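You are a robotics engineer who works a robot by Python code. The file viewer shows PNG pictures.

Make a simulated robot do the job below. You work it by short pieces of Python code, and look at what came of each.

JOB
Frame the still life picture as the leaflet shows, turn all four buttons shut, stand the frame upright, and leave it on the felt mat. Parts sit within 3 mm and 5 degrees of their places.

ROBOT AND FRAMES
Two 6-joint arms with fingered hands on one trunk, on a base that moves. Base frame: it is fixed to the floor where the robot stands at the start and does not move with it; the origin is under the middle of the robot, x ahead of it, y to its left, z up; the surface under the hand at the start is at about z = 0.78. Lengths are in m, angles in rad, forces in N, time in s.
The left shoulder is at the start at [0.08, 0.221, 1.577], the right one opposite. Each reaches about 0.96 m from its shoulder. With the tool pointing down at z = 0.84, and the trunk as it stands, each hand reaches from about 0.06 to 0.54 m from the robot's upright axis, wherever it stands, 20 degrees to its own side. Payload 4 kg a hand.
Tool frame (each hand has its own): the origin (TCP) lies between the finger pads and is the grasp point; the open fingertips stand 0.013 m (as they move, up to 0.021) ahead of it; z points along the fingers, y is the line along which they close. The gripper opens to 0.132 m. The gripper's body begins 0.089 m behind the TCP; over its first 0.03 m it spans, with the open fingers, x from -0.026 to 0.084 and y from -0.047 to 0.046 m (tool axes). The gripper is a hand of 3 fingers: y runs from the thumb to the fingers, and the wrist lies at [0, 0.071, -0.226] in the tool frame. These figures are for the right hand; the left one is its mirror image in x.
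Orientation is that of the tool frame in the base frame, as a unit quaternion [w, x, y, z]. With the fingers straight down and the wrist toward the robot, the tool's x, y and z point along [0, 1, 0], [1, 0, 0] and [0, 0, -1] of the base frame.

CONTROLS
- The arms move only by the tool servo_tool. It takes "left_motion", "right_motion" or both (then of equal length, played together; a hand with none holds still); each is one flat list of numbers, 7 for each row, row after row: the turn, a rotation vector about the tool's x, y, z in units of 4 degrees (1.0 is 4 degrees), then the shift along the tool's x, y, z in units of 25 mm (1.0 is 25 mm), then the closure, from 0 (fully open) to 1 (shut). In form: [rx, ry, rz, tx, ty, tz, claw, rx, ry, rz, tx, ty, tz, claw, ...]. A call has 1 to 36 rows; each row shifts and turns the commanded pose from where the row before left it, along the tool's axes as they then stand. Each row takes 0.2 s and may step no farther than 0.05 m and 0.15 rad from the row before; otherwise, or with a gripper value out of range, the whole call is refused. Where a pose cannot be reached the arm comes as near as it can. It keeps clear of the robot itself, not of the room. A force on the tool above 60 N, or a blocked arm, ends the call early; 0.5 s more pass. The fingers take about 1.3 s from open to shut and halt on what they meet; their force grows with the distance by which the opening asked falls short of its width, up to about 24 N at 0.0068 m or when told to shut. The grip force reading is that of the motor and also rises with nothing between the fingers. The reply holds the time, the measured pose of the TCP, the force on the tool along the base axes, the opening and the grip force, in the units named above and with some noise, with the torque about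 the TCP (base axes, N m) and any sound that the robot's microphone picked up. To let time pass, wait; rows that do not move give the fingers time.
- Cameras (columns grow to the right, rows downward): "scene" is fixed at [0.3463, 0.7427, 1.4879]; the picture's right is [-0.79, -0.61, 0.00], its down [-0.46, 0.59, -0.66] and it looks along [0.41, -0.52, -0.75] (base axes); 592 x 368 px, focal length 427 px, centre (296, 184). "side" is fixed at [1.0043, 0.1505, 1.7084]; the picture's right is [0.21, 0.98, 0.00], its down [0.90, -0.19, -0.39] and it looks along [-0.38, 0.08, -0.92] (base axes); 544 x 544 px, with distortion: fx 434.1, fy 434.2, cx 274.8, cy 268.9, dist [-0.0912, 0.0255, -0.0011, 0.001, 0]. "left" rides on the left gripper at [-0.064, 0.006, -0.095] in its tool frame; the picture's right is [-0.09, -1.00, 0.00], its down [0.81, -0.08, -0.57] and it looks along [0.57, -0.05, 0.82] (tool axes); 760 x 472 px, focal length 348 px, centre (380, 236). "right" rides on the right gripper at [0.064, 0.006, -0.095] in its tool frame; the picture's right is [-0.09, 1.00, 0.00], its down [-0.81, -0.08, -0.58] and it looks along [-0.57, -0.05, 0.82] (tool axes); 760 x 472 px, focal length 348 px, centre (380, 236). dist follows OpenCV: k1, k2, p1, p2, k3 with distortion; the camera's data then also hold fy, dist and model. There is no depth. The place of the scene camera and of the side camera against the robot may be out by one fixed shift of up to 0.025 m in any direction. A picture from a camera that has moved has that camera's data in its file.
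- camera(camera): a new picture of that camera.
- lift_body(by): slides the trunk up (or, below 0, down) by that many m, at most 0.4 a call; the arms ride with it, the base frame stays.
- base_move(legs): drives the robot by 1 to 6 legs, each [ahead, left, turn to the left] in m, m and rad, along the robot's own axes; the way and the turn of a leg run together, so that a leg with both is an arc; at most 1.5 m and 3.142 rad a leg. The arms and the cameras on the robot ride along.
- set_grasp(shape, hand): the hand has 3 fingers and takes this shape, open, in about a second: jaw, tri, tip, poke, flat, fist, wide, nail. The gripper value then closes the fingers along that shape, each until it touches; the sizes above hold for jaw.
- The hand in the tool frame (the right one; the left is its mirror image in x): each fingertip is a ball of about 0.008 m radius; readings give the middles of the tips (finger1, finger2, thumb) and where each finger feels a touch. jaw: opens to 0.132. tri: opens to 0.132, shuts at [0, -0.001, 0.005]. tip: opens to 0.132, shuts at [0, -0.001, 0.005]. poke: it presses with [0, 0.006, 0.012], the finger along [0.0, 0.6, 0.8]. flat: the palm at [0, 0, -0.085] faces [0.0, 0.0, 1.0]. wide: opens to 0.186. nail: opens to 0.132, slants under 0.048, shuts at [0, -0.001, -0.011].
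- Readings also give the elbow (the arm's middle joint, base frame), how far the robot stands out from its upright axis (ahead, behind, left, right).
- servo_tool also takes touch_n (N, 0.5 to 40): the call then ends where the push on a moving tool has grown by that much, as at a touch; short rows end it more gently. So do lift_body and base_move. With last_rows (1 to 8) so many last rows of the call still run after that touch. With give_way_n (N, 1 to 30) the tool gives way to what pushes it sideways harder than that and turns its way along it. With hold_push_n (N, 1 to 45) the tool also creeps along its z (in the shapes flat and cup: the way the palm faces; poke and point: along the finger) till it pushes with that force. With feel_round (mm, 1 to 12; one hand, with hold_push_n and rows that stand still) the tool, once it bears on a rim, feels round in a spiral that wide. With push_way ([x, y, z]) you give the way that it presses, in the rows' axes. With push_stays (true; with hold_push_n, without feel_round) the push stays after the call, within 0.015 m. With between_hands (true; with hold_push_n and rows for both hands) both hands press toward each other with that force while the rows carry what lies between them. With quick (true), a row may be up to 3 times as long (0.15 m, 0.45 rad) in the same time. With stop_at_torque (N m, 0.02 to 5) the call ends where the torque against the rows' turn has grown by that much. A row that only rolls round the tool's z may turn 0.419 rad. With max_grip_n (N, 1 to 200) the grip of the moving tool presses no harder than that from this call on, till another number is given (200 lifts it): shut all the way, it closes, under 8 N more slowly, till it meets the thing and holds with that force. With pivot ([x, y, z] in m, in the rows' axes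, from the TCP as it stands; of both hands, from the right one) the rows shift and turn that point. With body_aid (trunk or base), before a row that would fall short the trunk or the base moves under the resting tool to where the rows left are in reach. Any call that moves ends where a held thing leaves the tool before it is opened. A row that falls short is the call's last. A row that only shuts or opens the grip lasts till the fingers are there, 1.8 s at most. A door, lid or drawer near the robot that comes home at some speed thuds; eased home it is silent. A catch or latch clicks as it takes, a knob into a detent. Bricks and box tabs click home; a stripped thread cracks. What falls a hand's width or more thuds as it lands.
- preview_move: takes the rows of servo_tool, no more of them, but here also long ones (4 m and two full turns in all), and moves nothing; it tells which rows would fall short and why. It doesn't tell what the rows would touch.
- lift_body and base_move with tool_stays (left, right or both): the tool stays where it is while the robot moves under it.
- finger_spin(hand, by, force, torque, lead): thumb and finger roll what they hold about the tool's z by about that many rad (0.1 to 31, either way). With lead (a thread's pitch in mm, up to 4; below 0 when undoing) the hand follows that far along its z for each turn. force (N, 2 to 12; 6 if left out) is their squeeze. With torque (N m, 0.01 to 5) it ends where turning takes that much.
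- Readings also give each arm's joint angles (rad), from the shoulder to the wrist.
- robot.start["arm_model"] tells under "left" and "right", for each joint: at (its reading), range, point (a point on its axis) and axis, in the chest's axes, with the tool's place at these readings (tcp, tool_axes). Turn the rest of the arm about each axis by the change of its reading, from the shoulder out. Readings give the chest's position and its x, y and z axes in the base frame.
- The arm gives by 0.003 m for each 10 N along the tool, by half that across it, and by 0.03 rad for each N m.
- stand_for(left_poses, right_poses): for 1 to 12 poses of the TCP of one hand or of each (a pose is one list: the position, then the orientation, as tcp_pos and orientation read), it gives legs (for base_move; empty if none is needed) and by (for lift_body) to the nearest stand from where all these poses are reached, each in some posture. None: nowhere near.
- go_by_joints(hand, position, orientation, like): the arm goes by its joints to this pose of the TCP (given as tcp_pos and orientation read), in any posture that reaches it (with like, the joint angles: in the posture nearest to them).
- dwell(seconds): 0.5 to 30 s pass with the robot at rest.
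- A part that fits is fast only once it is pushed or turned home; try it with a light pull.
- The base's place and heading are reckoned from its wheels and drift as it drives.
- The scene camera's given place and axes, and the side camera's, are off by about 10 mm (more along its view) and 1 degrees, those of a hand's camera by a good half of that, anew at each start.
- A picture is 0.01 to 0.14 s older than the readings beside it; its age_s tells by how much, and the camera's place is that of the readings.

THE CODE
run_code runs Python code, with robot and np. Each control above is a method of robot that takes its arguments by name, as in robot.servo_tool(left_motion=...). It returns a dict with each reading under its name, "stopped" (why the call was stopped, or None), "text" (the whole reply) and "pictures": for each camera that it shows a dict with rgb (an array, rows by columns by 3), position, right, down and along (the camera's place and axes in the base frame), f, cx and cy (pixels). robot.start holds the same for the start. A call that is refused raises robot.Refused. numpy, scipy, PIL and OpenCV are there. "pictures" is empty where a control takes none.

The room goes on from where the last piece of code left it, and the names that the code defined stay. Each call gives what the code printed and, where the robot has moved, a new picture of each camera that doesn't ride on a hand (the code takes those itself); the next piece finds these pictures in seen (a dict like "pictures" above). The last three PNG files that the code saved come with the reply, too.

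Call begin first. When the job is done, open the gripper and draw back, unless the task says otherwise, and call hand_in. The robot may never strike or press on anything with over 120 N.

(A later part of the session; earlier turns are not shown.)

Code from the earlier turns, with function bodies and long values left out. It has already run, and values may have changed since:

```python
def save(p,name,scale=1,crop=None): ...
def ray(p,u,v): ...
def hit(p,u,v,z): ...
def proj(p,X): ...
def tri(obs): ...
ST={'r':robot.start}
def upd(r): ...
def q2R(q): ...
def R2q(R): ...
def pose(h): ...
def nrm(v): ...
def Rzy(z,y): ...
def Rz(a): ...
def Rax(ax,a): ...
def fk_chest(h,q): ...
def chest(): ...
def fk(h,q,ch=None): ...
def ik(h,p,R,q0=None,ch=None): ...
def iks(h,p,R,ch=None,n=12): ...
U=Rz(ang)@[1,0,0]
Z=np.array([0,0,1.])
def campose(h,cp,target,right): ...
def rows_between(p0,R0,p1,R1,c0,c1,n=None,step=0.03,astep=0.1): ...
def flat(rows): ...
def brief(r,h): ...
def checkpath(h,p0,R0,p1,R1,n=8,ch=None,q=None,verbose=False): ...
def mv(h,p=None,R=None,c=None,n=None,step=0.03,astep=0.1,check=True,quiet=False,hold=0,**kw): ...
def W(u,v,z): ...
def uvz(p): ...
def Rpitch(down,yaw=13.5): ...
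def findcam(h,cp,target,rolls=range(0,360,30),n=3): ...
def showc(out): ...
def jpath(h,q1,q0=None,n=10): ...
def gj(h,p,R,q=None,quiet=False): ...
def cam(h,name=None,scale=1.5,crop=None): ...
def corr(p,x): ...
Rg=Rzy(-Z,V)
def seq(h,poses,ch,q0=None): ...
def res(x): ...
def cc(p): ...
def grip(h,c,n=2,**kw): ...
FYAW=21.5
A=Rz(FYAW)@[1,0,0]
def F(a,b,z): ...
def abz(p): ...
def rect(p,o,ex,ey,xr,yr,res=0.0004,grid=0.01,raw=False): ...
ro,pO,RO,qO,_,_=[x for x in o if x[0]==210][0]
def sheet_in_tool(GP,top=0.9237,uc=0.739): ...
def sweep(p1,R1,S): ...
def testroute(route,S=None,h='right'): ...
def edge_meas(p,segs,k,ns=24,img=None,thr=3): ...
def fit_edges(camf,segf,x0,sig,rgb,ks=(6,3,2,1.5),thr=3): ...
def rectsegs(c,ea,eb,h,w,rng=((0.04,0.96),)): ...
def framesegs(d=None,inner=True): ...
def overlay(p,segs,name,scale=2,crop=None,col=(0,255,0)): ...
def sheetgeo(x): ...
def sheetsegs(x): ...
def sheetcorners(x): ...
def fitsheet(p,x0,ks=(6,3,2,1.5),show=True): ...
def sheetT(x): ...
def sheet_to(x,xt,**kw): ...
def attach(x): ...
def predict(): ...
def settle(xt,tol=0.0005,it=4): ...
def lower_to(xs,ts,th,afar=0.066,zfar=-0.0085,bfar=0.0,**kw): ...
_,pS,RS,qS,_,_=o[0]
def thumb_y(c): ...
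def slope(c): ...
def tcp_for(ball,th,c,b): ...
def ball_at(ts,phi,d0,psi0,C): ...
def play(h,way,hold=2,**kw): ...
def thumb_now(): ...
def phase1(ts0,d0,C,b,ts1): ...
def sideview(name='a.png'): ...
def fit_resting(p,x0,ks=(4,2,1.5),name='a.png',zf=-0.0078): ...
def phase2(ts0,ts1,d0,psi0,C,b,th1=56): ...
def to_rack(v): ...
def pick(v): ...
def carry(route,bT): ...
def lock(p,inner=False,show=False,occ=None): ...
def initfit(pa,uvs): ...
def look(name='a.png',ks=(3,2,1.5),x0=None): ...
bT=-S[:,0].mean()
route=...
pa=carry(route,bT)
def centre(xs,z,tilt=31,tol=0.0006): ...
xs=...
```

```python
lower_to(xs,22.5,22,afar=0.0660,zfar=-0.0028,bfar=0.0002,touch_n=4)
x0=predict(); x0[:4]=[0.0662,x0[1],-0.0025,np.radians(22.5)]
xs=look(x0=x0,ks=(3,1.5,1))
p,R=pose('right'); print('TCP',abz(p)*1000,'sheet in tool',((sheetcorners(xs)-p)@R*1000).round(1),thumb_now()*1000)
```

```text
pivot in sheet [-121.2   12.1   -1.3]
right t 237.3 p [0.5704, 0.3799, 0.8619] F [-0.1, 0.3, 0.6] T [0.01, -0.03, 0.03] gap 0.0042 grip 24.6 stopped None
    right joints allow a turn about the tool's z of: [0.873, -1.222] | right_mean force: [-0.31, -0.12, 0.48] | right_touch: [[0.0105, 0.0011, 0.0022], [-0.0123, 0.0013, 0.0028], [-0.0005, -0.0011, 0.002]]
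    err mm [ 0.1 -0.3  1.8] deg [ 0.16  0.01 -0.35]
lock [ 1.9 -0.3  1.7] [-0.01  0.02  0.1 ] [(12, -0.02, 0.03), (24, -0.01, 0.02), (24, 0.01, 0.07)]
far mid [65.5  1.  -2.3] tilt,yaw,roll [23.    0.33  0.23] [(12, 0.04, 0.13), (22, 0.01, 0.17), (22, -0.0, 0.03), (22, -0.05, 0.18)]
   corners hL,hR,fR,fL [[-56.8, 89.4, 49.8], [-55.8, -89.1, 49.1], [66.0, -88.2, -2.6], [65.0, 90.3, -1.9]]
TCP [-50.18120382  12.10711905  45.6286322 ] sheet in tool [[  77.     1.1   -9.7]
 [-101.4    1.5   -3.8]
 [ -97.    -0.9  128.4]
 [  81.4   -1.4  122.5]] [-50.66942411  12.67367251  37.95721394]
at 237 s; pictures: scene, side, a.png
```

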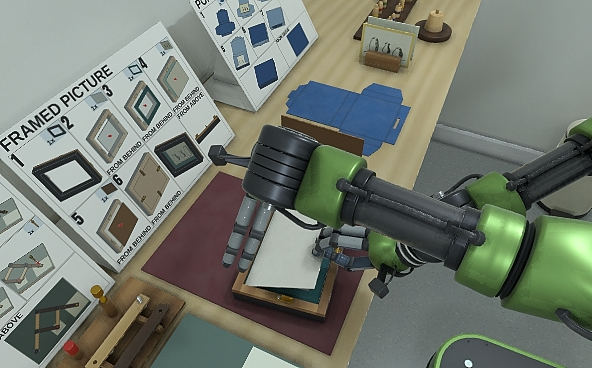

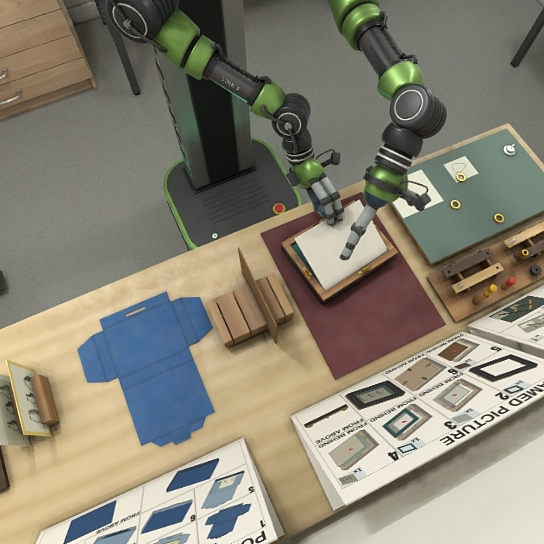

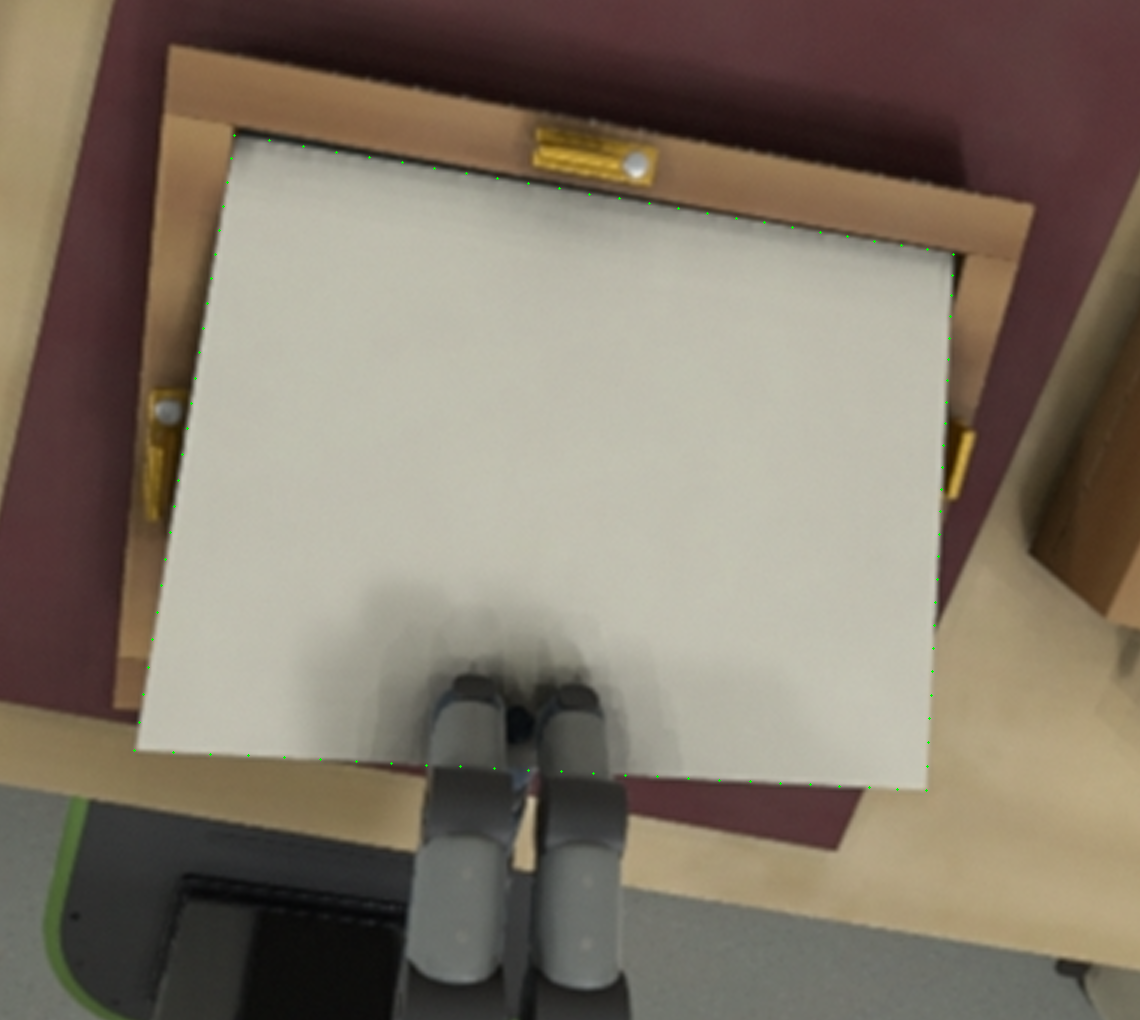

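```python
p,R=pose('right')
mv('right',p+0.0012*A-0.0008*Z,R,n=2,hold=2,check=False)
x0=predict(); x0[2]=-0.0024
xs=look(x0=x0,ks=(2,1.5,1))
p,R=pose('right'); print('TCP',abz(p)*1000,'sheet in tool',((sheetcorners(xs)-p)@R*1000).round(1),thumb_now()*1000)
```

```text
right t 238.2 p [0.5721, 0.3802, 0.8601] F [-0.5, -1.0, 0.3] T [0.04, -0.04, 0.02] gap 0.0045 grip 24.1 stopped None
    right joints allow a turn about the tool's z of: [0.873, -1.222] | right_mean force: [-0.42, 0.09, 0.82] | right_touch: [[0.0109, 0.0007, 0.0028], [-0.0117, 0.001, 0.0031], [-0.0003, -0.0007, 0.0022]]
    err mm [ 0.6 -0.1 -1. ] deg [ 0.09 -0.14  0.06]
lock [ 1.9 -0.4  1.6] [-0.01  0.02  0.09] [(12, -0.01, 0.04), (24, -0.02, 0.04), (24, -0.04, 0.1)]
far mid [66.8  1.3 -2.7] tilt,yaw,roll [22.71  0.18 -0.38] [(12, 0.18, 0.18), (22, -0.11, 0.19), (21, 0.31, 0.33), (22, -0.05, 0.08)]
   corners hL,hR,fR,fL [[-55.6, 90.5, 47.7], [-55.0, -88.0, 48.9], [67.0, -88.0, -2.2], [66.5, 90.5, -3.3]]
TCP [-48.48954358  11.76319223  43.8286322 ] sheet in tool [[  78.5    0.7  -10. ]
 [-100.     2.7   -5.4]
 [ -96.6    0.6  126.8]
 [  81.8   -1.5  122.2]] [-48.95587578  12.33381145  36.15615359]
at 238 s; pictures: scene, side, a.png
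```

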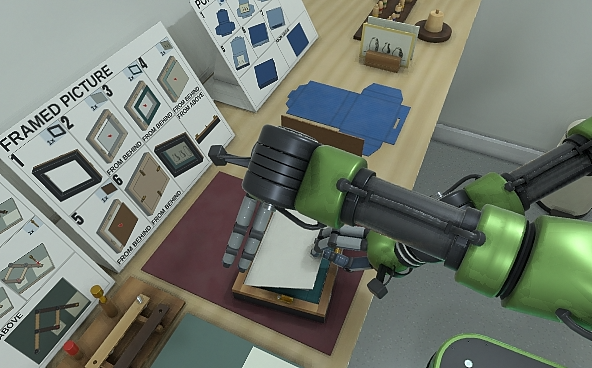

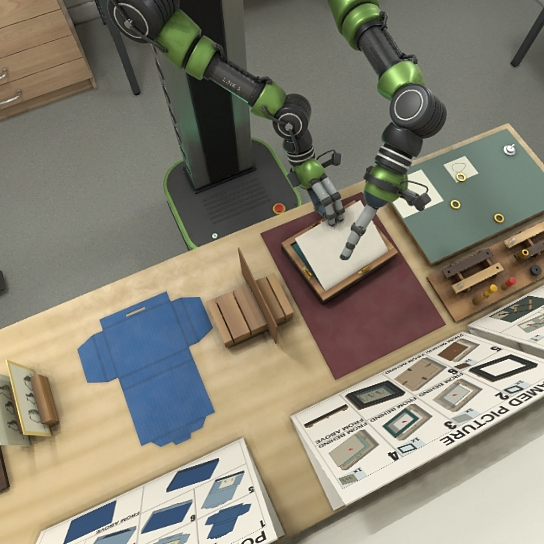

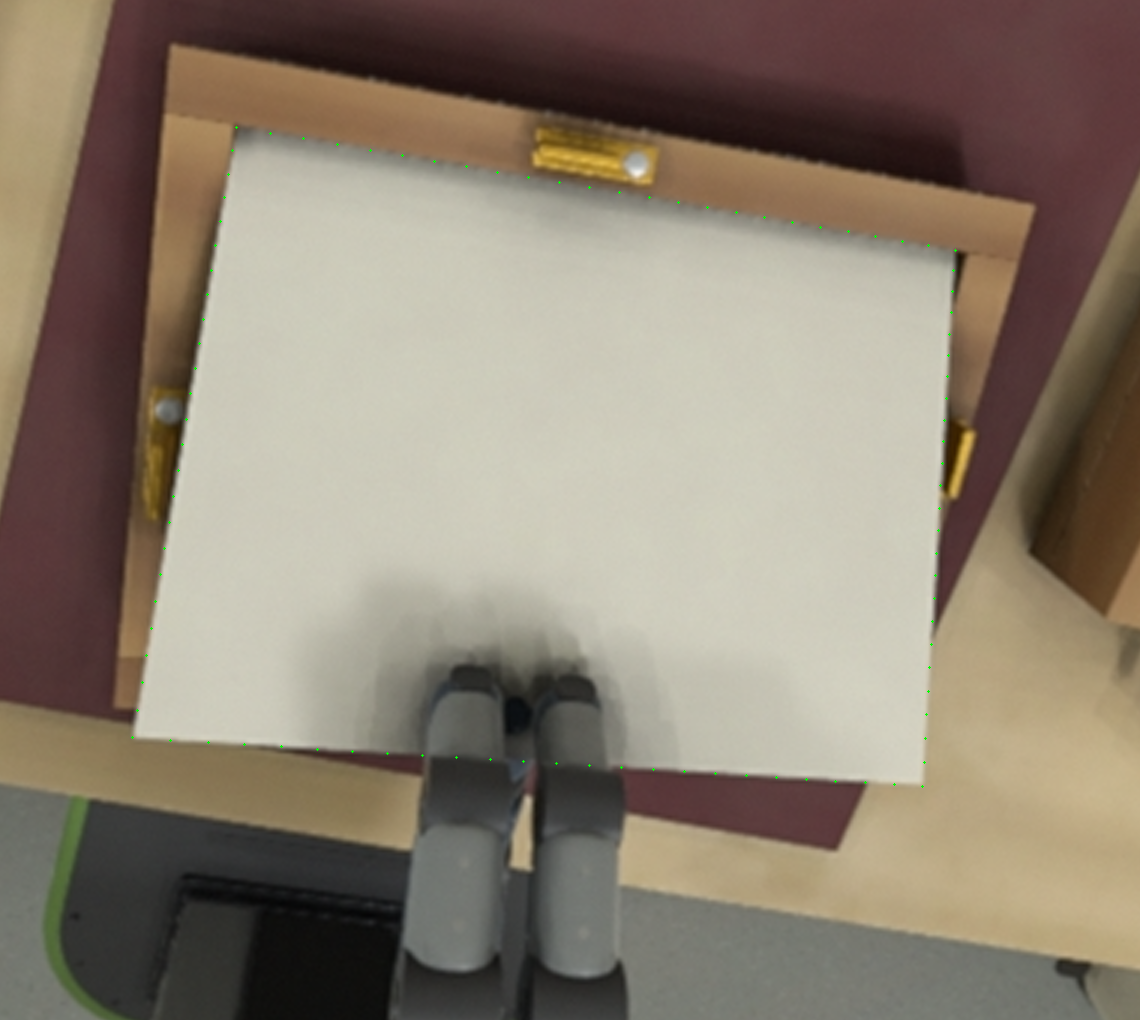

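```python
mv('left',F(0.05,0.17,0.17),RO,quiet=True)
mv('left',pS,RS,hold=2,quiet=True)
Cc=np.array([0.0662,-0.0047]); d0=0.0115; bb=0.0110
way,psi0=phase1(22.3,d0,Cc,bb,15.5)
r=play('right',way); print('thumb',thumb_now()*1000, r.get('right_touch'))
x0=np.r_[0.0665,0,-0.0027,np.radians(15.5),0,0]; ST['occ']=sheetcorners(x0)
pp=cam('left'); xs=fit_resting(pp,x0,zf=-0.0027); cam('right','b',1.5);
```

```text
start ball model [-48.79071134  33.27402146] now [-48.92695382  12.42168363  36.05624447] end [-57.83382295  20.87681458]
right t 246.3 p [0.582, 0.3836, 0.8711] F [0.2, -0.4, 0.0] T [-0.02, -0.01, -0.01] gap 0.0592 grip 0.0 stopped None
    right joints allow a turn about the tool's z of: [1.571, -3.665] | right_mean force: [0.26, 0.07, -0.29]
    err abz mm [0.1 0.3 0.6]
thumb [-58.61496751  10.37975733  21.15103734] None
lock [-1.  -2.1  0. ] [-0.19 -0.06  0.03] [(22, 0.04, 0.2), (6, -0.04, 0.15), (24, 0.0, 0.04), (24, -0.0, 0.21)]
far mid [66.5  1.5 -2.7] tilt,yaw,roll [15.74  0.25 -0.54] [(12, 0.02, 0.05), (13, -0.02, 0.02), (12, -0.06, 0.17)]
   corners hL,hR,fR,fL [[-61.3, 90.6, 32.3], [-60.5, -87.9, 34.0], [66.9, -87.7, -1.9], [66.1, 90.8, -3.5]]
at 246 s; pictures: scene, side, a.png, b.png
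```

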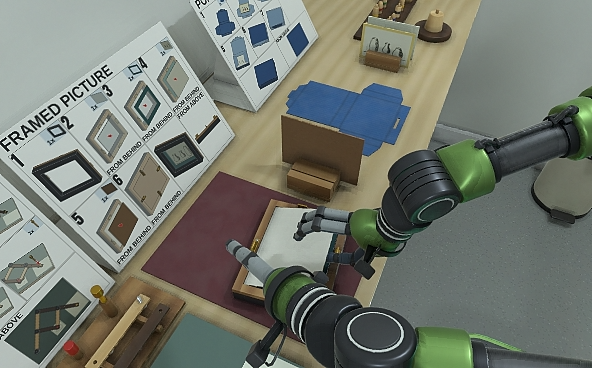

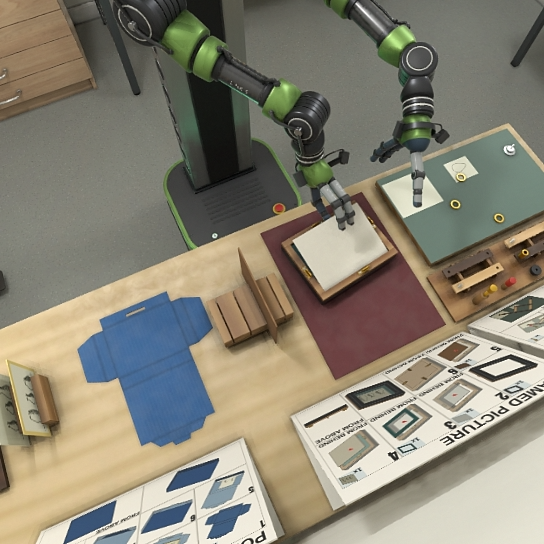

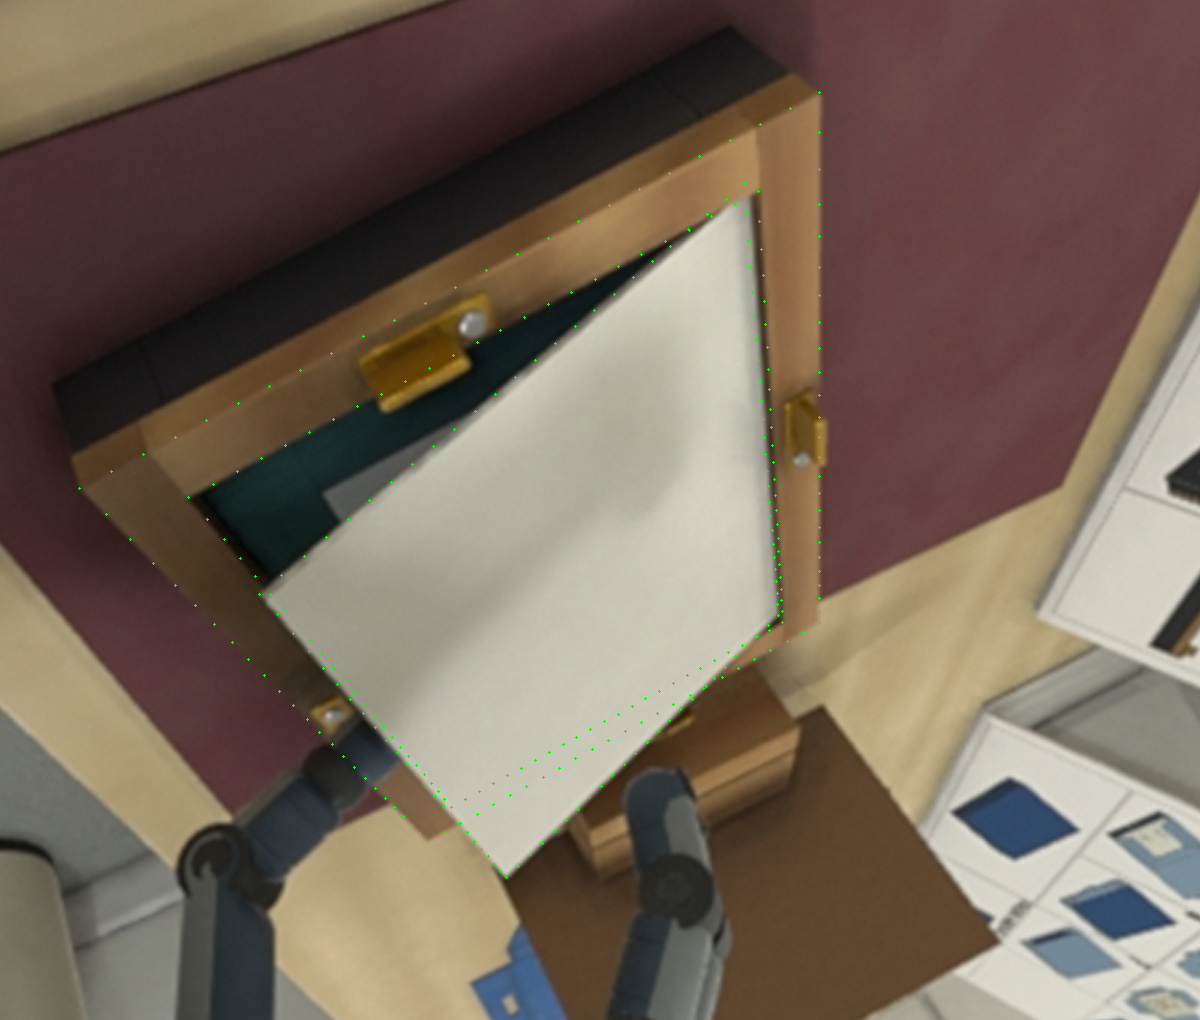

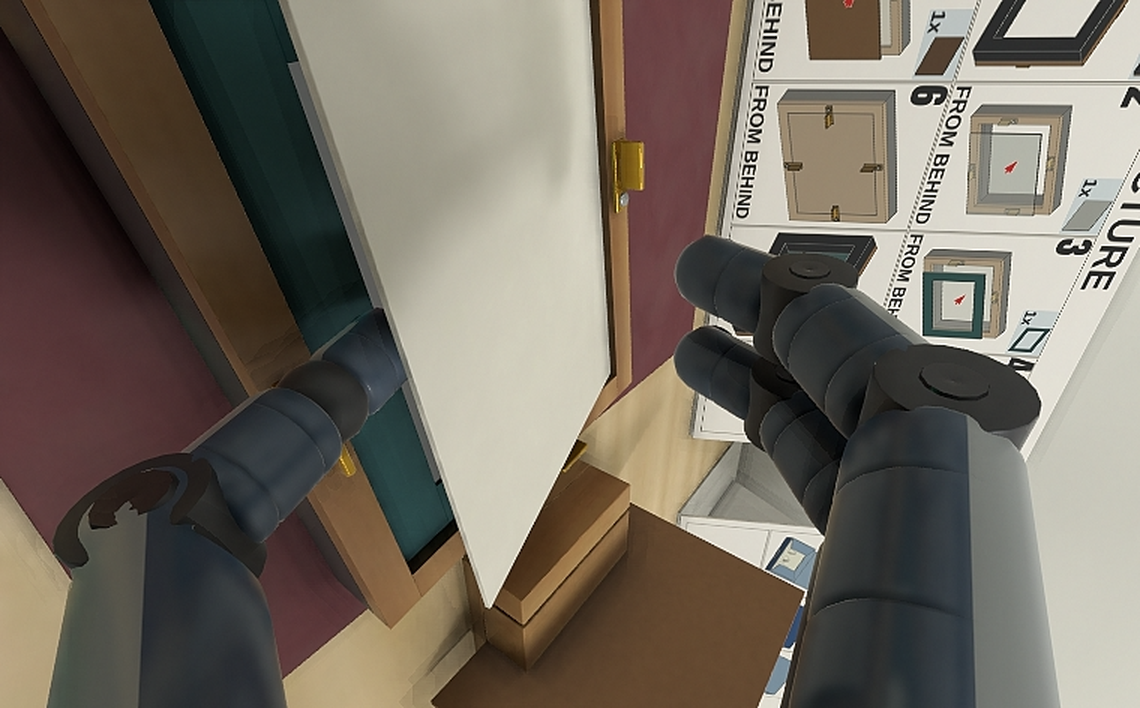

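```python
r=play('right',phase2(15.5,12.8,d0,psi0,Cc,0.0112),touch_n=4); print('thumb',thumb_now()*1000, r.get('right_touch'))
cam('right','c',1.2)
p,R=pose('right'); dz=min(0,0.013-thumb_now()[2])
r=mv('right',p-0.015*A+dz*Z,R,n=15,hold=2,check=False); print('thumb',thumb_now()*1000)
pp=cam('left'); save(pp,'a.png',3,(200,20,600,360)); cam('right','b',1.5);
```

```text
end ball [-65.93842671  14.7221897 ]
right t 249.3 p [0.6021, 0.3923, 0.8698] F [-0.1, -0.3, -0.4] T [-0.05, 0.05, 0.01] gap 0.1079 grip 0.0 stopped None
    right joints allow a turn about the tool's z of: [2.269, -3.665] | right_mean force: [-0.51, -0.03, -0.1] | right_touch: [-, -, [0.0003, -0.054, -0.0016]]
    err abz mm [0.1 0.8 0.5]
thumb [-66.27897603  12.48153383  14.69177369] [None, None, [0.0003, -0.054, -0.0016]]
right t 252.8 p [0.5878, 0.386, 0.8679] F [0.5, 0.6, 0.2] T [0.0, -0.01, -0.01] gap 0.1079 grip 0.0 stopped None
    right joints allow a turn about the tool's z of: [5.236, -5.76] | right_mean force: [-0.2, -0.36, 0.0]
    err mm [-0.3 -0.8 -0.2] deg [-0.14  0.05  0.13]
thumb [-81.96118316  11.67086364  12.87831129]
at 253 s; pictures: scene, side, c.png, a.png, b.png
```

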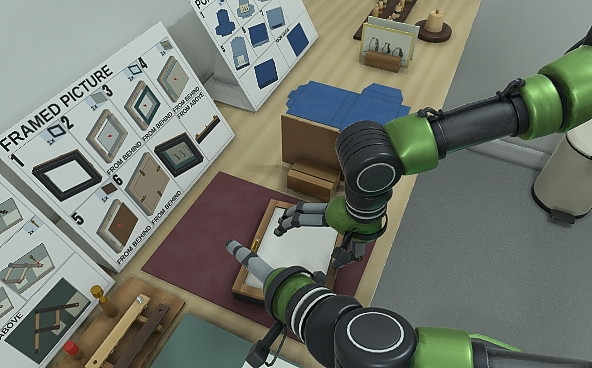

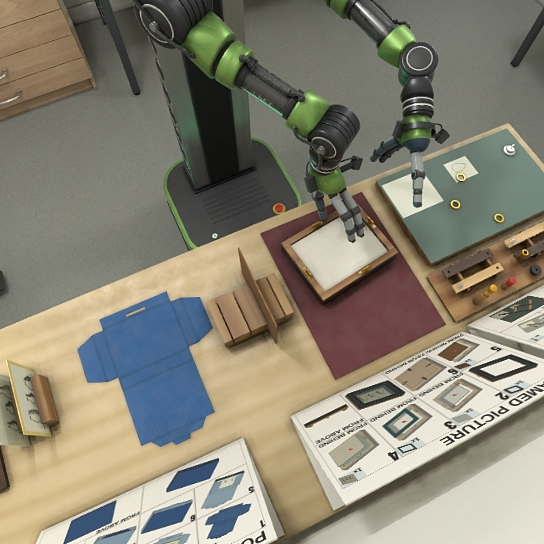

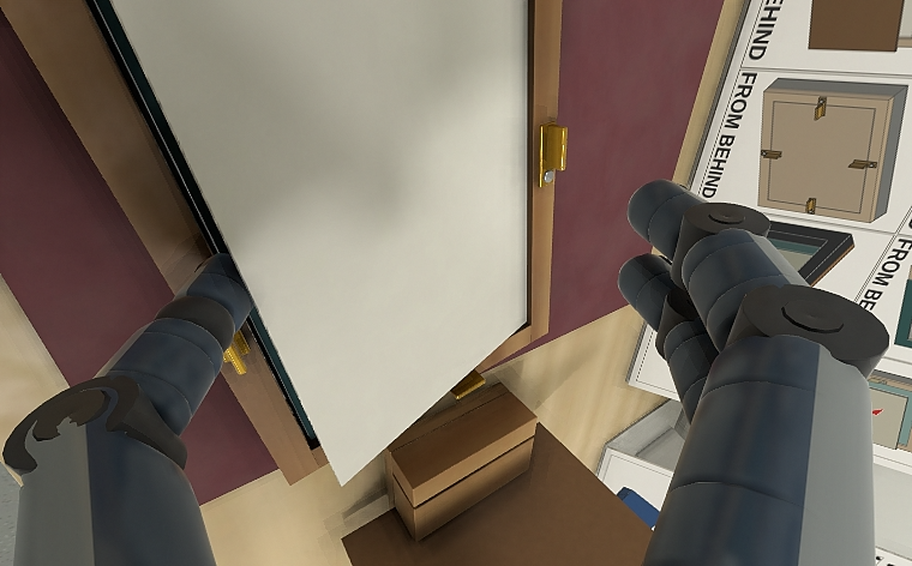

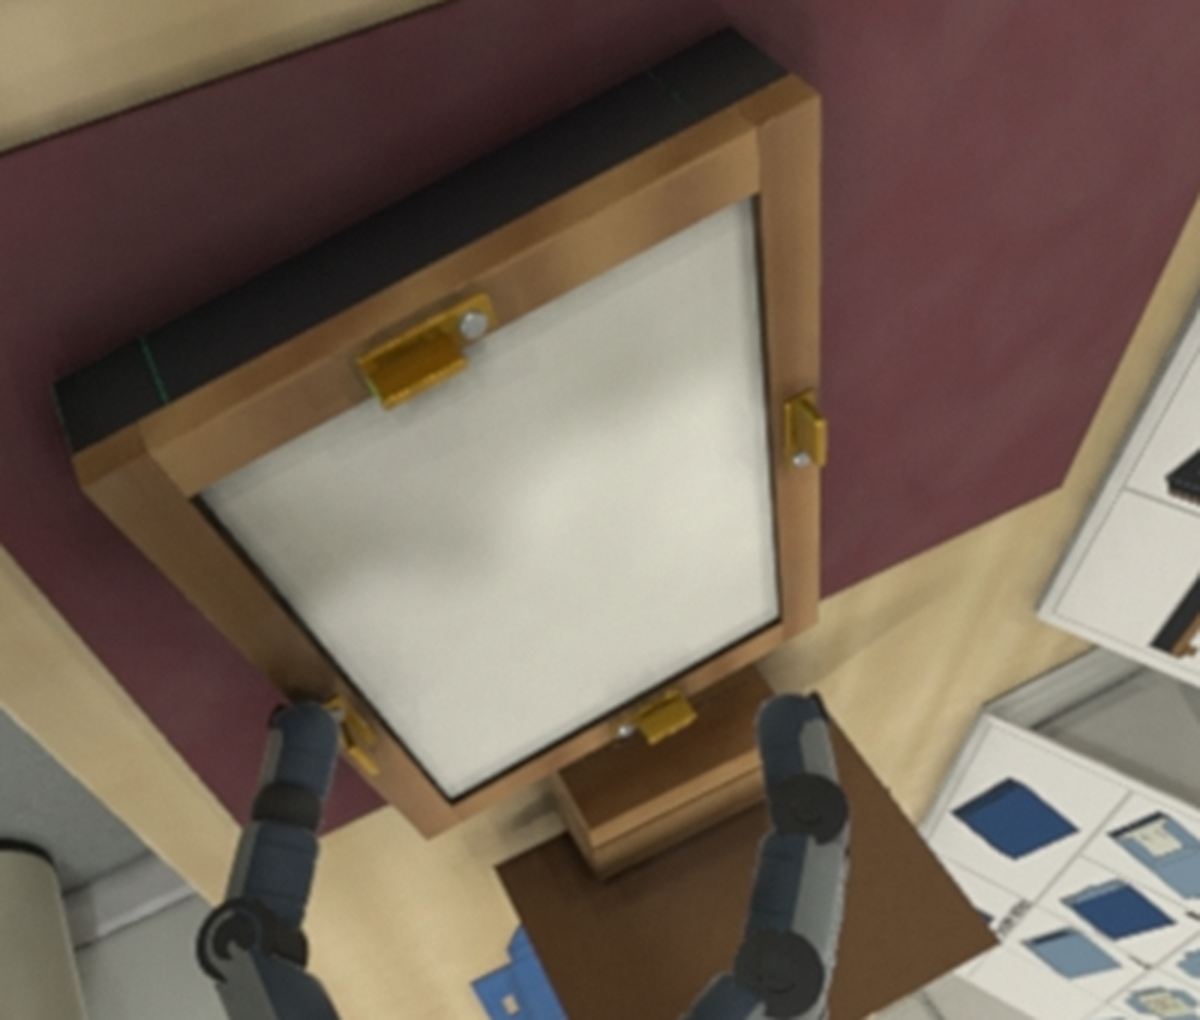

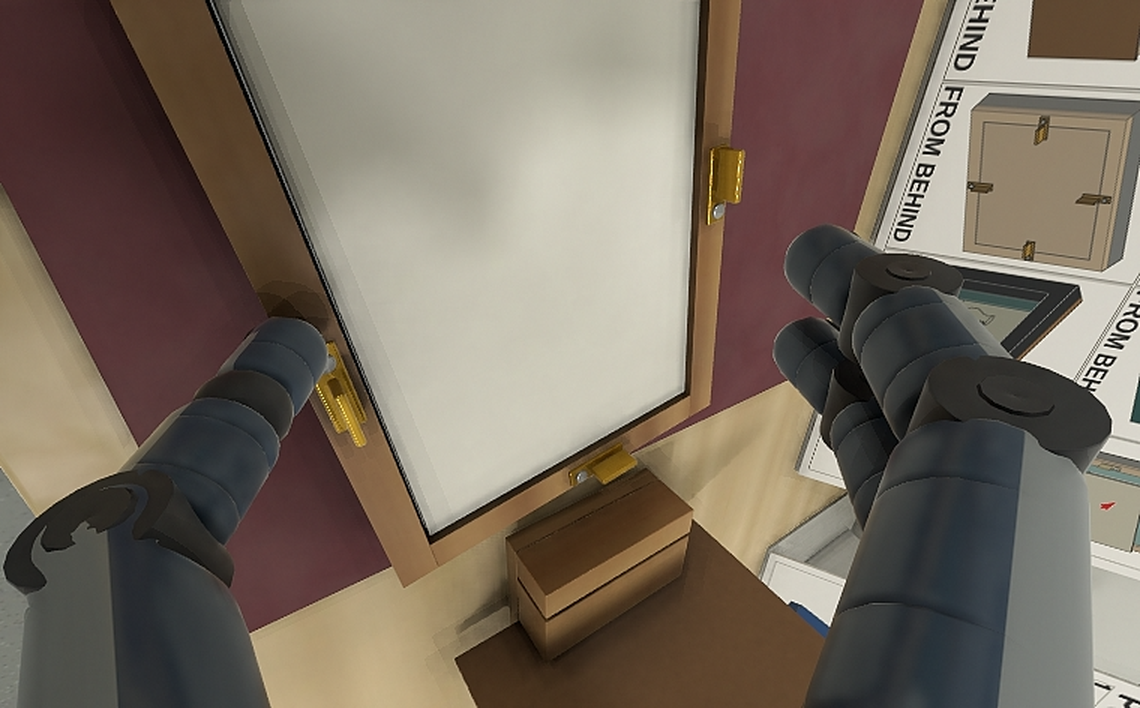

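```python
pp=to_rack(0.0095)
```

```text
right t 263.3 p [0.7017, 0.1762, 0.9419] F [0.0, 0.7, 0.5] T [0.04, -0.02, -0.01] gap 0.0151 grip 0.1 stopped None
    right joints allow a turn about the tool's z of: [0.873, -1.571] | right_mean force: [0.59, 0.08, -0.57]
    err mm [ 0.9 -1.8 -3.1] deg [-0.24  0.09 -0.17]
at 263 s; pictures: scene, side, a.png
```

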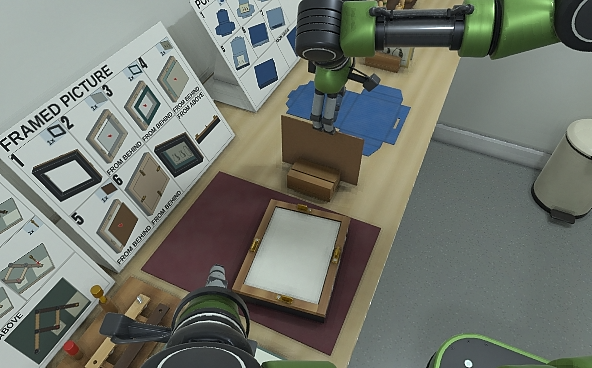

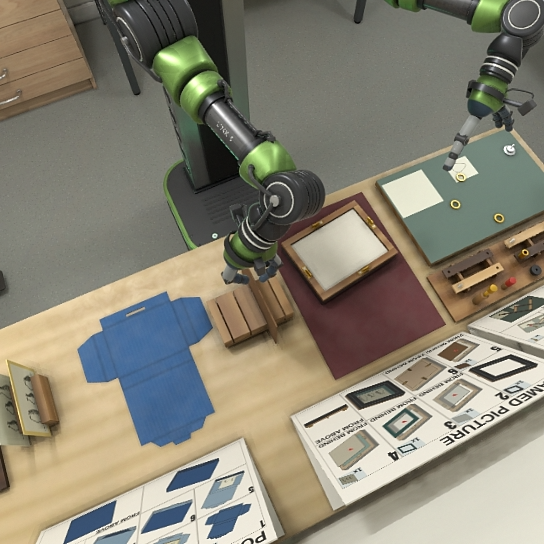

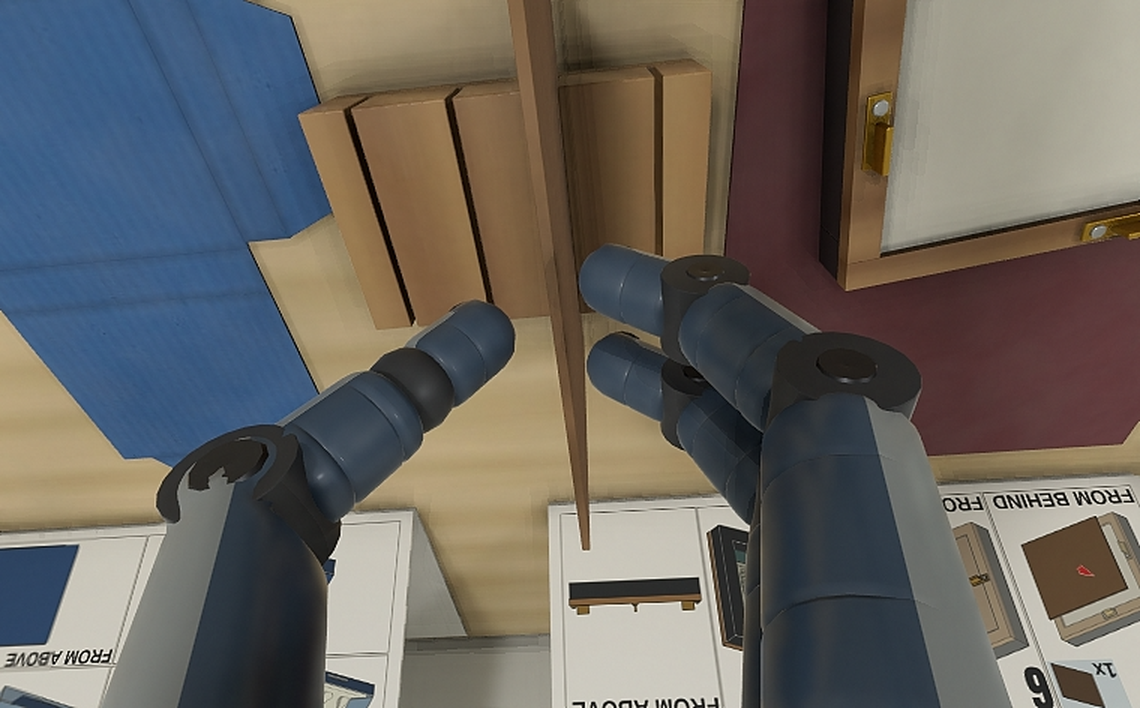

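```python
mv('right',W(0.723,0.009,0.923),Rg,step=0.005,touch_n=3)
GP=pick(0.0095); S=sheet_in_tool(GP); bT=-S[:,0].mean(); print(S.round(4),bT)
route=[(W(0.70,0.05,1.06),Rz(-10)@Rax(U,25)@Rg),(W(0.68,0.16,1.04),Rz(-45)@Rax(U,45)@Rg),(F(-0.03,bT,0.16),Rpitch(42,FYAW))]
testroute(route,S)
```

```text
right t 264.8 p [0.7024, 0.1806, 0.9242] F [0.3, 0.0, -0.4] T [-0.01, 0.03, 0.0] gap 0.0151 grip 0.0 stopped None
    right joints allow a turn about the tool's z of: [0.524, -1.571]
    err mm [1.5 3.1 1.2] deg [ 0.04 -0.34 -0.17]
right t 265.8 p [0.6987, 0.1787, 0.9193] F [0.1, -0.1, -0.7] T [-0.03, 0.02, 0.02] gap 0.0151 grip 0.1 stopped None
    right joints allow a turn about the tool's z of: [0.524, -1.571]
    err mm [-2.1  0.7  1.3] deg [0.23 0.03 0.17]
right t 269.1 p [0.6986, 0.1788, 0.919] F [0.4, 0.4, -0.1] T [0.06, 0.02, -0.01] gap 0.0003 grip 23.9 stopped None
    right joints allow a turn about the tool's z of: [0.524, -1.571] | right_mean force: [0.01, 0.35, 0.25] | right_touch: [[0.0116, 0.0019, 0.0054], [-0.0114, 0.0007, 0.0046], [0.0005, -0.0012, 0.003]]
[0.72103766 0.01077481 0.919     ]
right t 273.3 p [0.6977, 0.1802, 1.0735] F [0.1, -0.2, -0.7] T [0.03, 0.02, 0.03] gap 0.0006 grip 24.1 stopped None
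    right joints allow a turn about the tool's z of: [0.0, -1.571] | right_mean force: [-0.29, -0.15, 0.21] | right_touch: [[0.0111, 0.0006, 0.0045], [-0.0123, 0.0023, 0.0038], [0.0, -0.0009, 0.0033]]
    err mm [-0.9  1.4 -0.5] deg [-0.37  0.19  0.23]
[[ 0.0713  0.0002 -0.0046]
 [-0.1072 -0.0003 -0.0049]
 [-0.1074 -0.0008  0.1274]
 [ 0.0711 -0.0003  0.1277]] 0.018055014856875405
0.0 0.05 [-0.12  0.41  0.    1.47 -0.27 -1.95 -1.35] low over rack 0.941
0.0 0.09 [-0.29  0.19  0.    1.66  0.04 -1.77 -0.47] low over rack 0.943
0.0 0.1 [-0.64  0.21  0.    1.42 -0.07 -1.52  0.51] low over rack None
at 273 s; pictures: scene, side, a.png
```

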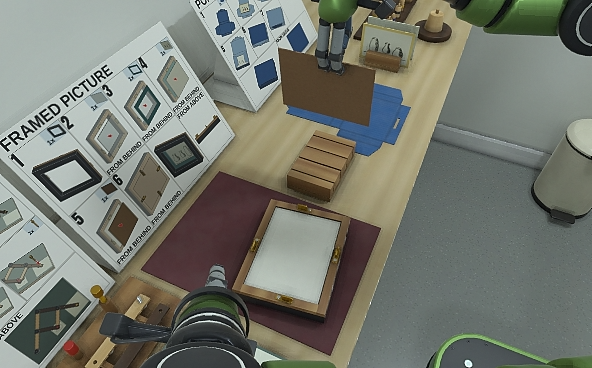

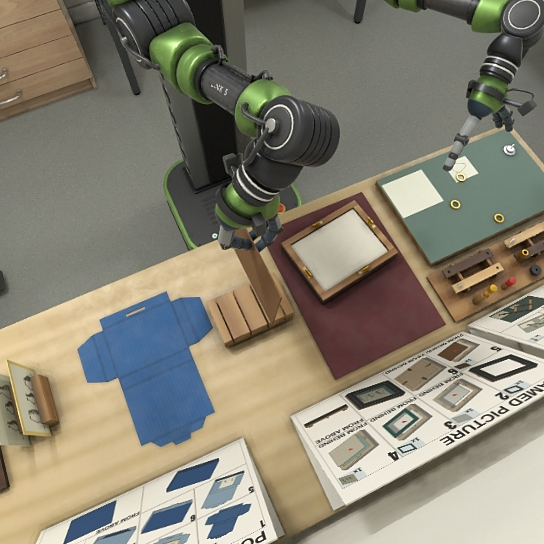

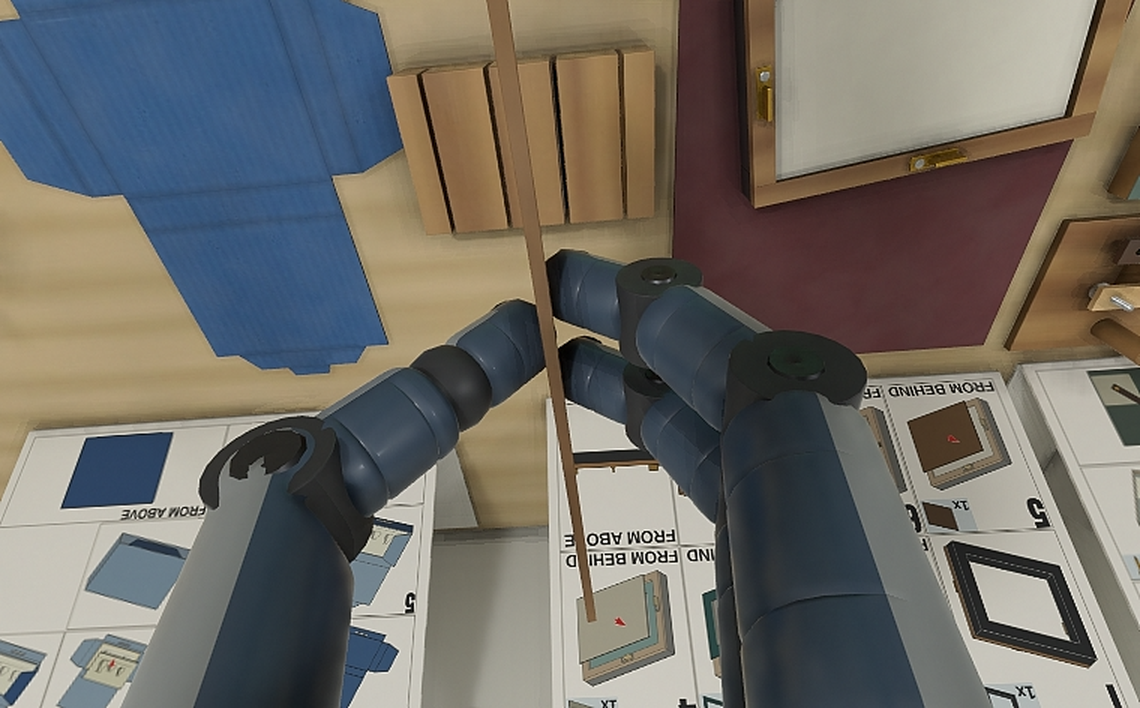

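```python
pa=carry(route,bT)
```

```text
right t 282.5 p [0.564, 0.3813, 0.9065] F [0.0, 0.8, -0.6] T [0.0, 0.02, 0.03] gap 0.0 grip 24.2 stopped None
    right joints allow a turn about the tool's z of: [1.222, -3.665] | right_mean force: [-0.1, 0.2, -0.57] | right_touch: [[0.0105, 0.0003, 0.0042], [-0.0123, 0.0011, 0.0042], [-0.0005, -0.002, 0.0038]]
    err mm [ 0.3 -2.4  0.2] deg [-0.25 -0.29 -0.25]
at 285 s; pictures: scene, side, a.png
```

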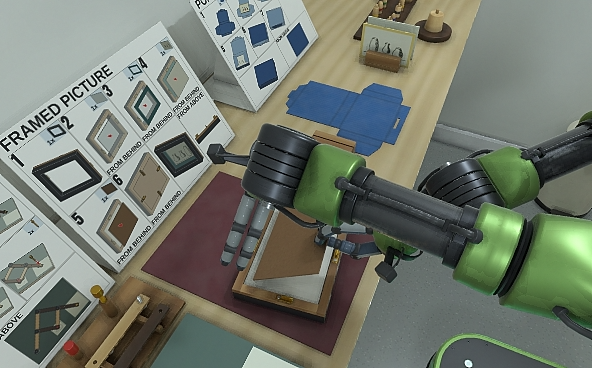

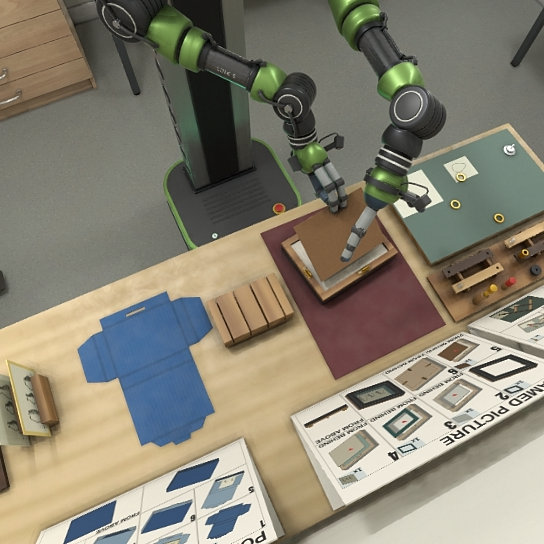

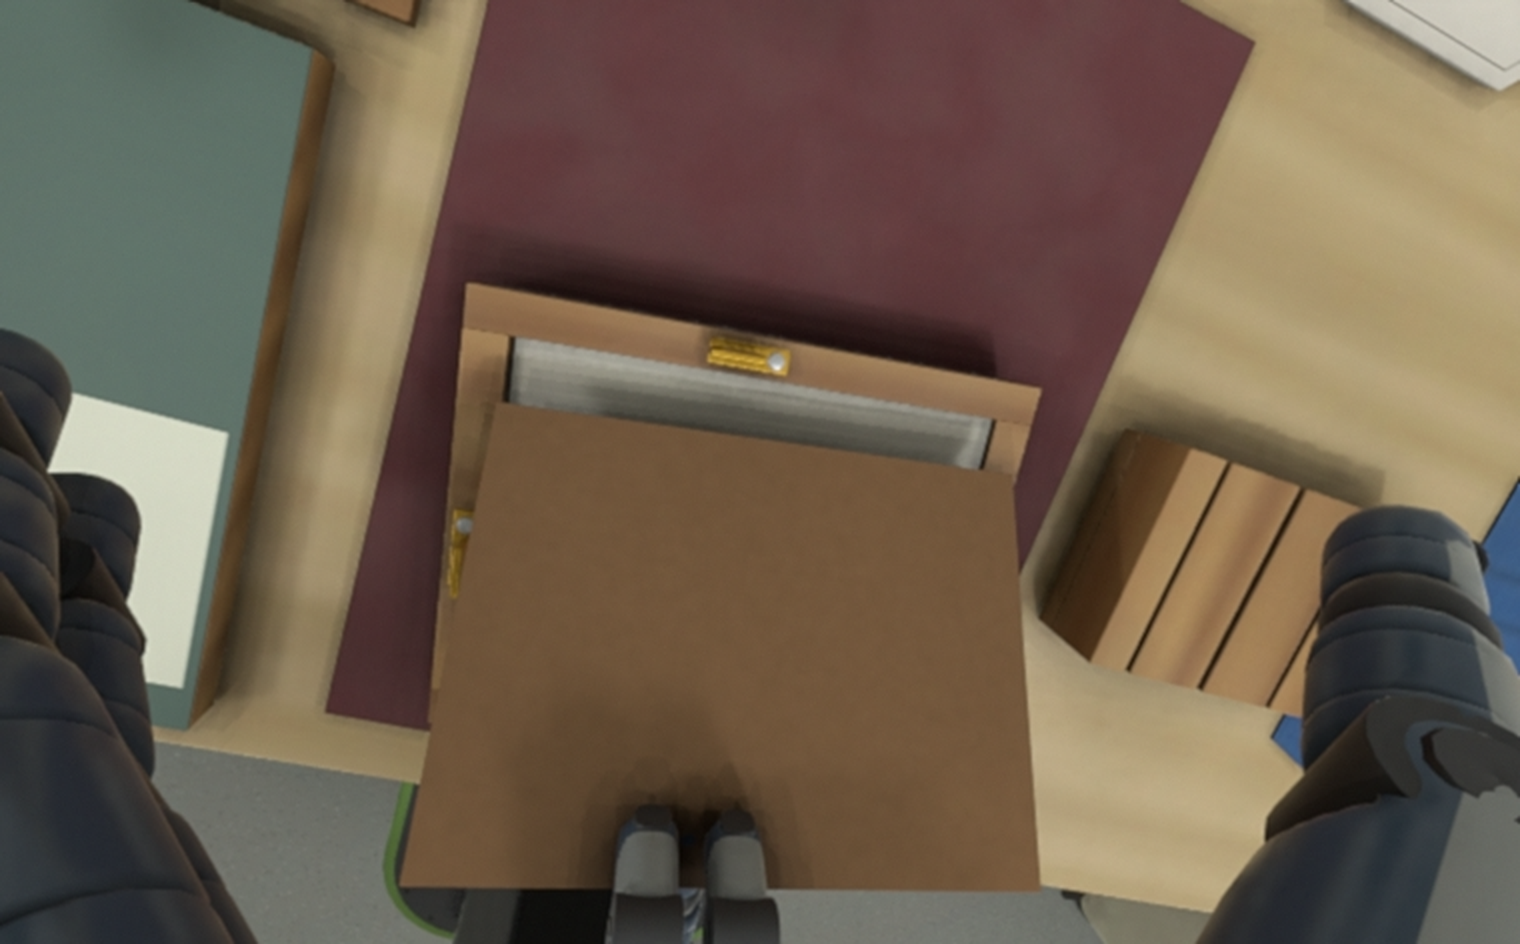

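```python
xs=initfit(pa,np.array([(401,886),(1041,891),(1013,474),(496,403)])/2)
sheet_to(xs,np.r_[0.0615,0,0.007,np.radians(30),0,0],hold=3)
xs=look(None)
def centre(xs,z,tilt=30,tol=0.0005):
    for i in range(6):
        if abs(xs[1])<tol and abs(xs[2]-z)<0.0016 and abs(xs[4])<0.005: break
        xt=np.r_[0.062,0,z,np.radians(tilt),0,0]
        sheet_to(xs,xs+0.55*(xt-xs),hold=2,quiet=True,step=0.002); xs=look(None)
    return xs
xs=centre(xs,0.0055)
overlay(ST['pl'],sheetsegs(xs),'a.png',3,(180,120,560,460));
```

```text
lock [0.5 0.1 1.2] [-0.02  0.01  0.04] [(6, -0.0, 0.04), (24, -0.02, 0.03), (15, -0.02, 0.08), (24, 0.02, 0.05)]
far mid [49.9 -0.7 21.6] tilt,yaw,roll [33.47  0.64  0.25] [(12, -0.11, 0.14), (21, 0.06, 0.11), (22, -0.02, 0.07), (19, 0.03, 0.13)]
   corners hL,hR,fR,fL [[-61.5, 87.0, 95.0], [-59.5, -91.5, 94.2], [50.9, -89.9, 21.2], [48.9, 88.5, 22.0]]
TCP [-54.06363908  15.89350207  89.1286322 ] sheet in tool [[  71.     2.3   -9.7]
 [-107.4    1.8   -6.4]
 [-105.   -15.8  124.7]
 [  73.5  -15.4  121.4]]
right t 287.1 p [0.5697, 0.3877, 0.8845] F [0.5, -0.4, -0.8] T [-0.03, -0.02, -0.01] gap 0.0001 grip 24.3 stopped None
    right joints allow a turn about the tool's z of: [1.047, -1.571] | right_mean force: [0.1, 0.33, -0.83] | right_touch: [[0.0126, 0.0008, 0.004], [-0.0111, 0.0016, 0.0033], [0.0002, -0.0013, 0.0039]]
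    err mm [-2.3  0.8  0.2] deg [0.1  0.24 0.35]
lock [0.7 0.  1.2] [-0.02  0.01  0.04] [(12, -0.02, 0.03), (24, -0.0, 0.04), (15, -0.01, 0.05), (9, 0.01, 0.22)]
far mid [60.7  0.8  6.5] tilt,yaw,roll [30.15 -0.43  0.31] [(11, -0.05, 0.14), (20, 0.05, 0.15), (22, -0.04, 0.05), (21, 0.06, 0.12)]
   corners hL,hR,fR,fL [[-53.0, 90.5, 73.5], [-54.4, -88.0, 72.5], [60.0, -88.5, 6.0], [61.4, 90.0, 7.0]]
lock [0.7 0.1 1.3] [-0.02  0.01  0.06] [(9, -0.01, 0.01), (24, 0.0, 0.03), (18, 0.01, 0.08), (23, -0.04, 0.05)]
far mid [62.   0.9  6.2] tilt,yaw,roll [ 2.985e+01 -4.200e-01 -2.000e-02] [(12, -0.06, 0.12), (20, 0.09, 0.1), (22, -0.04, 0.06), (21, 0.06, 0.21)]
   corners hL,hR,fR,fL [[-52.0, 91.0, 72.0], [-53.4, -87.5, 72.1], [61.4, -88.4, 6.2], [62.7, 90.1, 6.1]]
lock [0.7 0.1 1.3] [-0.02  0.    0.04] [(9, -0.03, 0.03), (24, 0.06, 0.06), (18, -0.02, 0.09), (7, -0.22, 0.22)]
far mid [61.3 -0.7  6.2] tilt,yaw,roll [29.88 -0.43  0.06] [(11, 0.01, 0.11), (20, 0.01, 0.19), (22, -0.04, 0.05), (21, 0.04, 0.09)]
   corners hL,hR,fR,fL [[-52.7, 89.4, 72.2], [-54.0, -89.1, 72.0], [60.7, -89.9, 6.1], [62.0, 88.6, 6.3]]
lock [ 0.7 -0.1  1.1] [-0.04 -0.    0.03] [(9, -0.03, 0.04), (24, 0.06, 0.06), (24, 0.02, 0.07), (5, -0.25, 0.25)]
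far mid [62.5  0.7  5.1] tilt,yaw,roll [29.99  0.13 -0.07] [(10, -0.05, 0.14), (21, 0.08, 0.17), (22, -0.03, 0.04), (20, 0.03, 0.07)]
   corners hL,hR,fR,fL [[-52.3, 89.8, 71.1], [-51.9, -88.7, 71.3], [62.7, -88.5, 5.2], [62.3, 90.0, 5.0]]
lock [0.7 0.  1.1] [-0.03  0.01  0.05] [(12, -0.03, 0.03), (24, 0.01, 0.03), (18, -0.01, 0.07), (13, 0.03, 0.05)]
far mid [62.4  0.6  4.9] tilt,yaw,roll [30.04  0.08 -0.04] [(10, -0.07, 0.1), (20, 0.08, 0.14), (22, -0.03, 0.03), (21, 0.01, 0.06)]
   corners hL,hR,fR,fL [[-52.2, 89.7, 71.1], [-52.0, -88.8, 71.3], [62.6, -88.7, 5.0], [62.3, 89.8, 4.9]]
lock [0.6 0.1 1.2] [-0.01  0.02  0.08] [(9, -0.02, 0.02), (24, 0.0, 0.01), (15, 0.0, 0.06), (7, -0.0, 0.04)]
far mid [62.   1.6  9.5] tilt,yaw,roll [30.07  0.18 -0.17] [(1, -0.01, 0.01), (21, -0.05, 0.11), (22, -0.01, 0.03), (16, 0.01, 0.14)]
   corners hL,hR,fR,fL [[-52.8, 90.7, 75.5], [-52.3, -87.8, 76.1], [62.2, -87.6, 9.8], [61.7, 90.9, 9.3]]
lock [ 0.6 -0.   1.2] [-0.02  0.02  0.07] [(12, -0.03, 0.03), (24, -0.03, 0.03), (15, -0.01, 0.06), (13, 0.01, 0.04)]
far mid [65.7  3.5  9.1] tilt,yaw,roll [ 2.999e+01  1.300e-01 -2.000e-02] [(12, -0.03, 0.15), (21, 0.02, 0.19), (22, -0.01, 0.05), (9, 0.92, 0.92)]
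   corners hL,hR,fR,fL [[-49.1, 92.5, 75.2], [-48.7, -86.0, 75.2], [65.9, -85.8, 9.1], [65.5, 92.7, 9.0]]
at 292 s; pictures: scene, side, a.png
```

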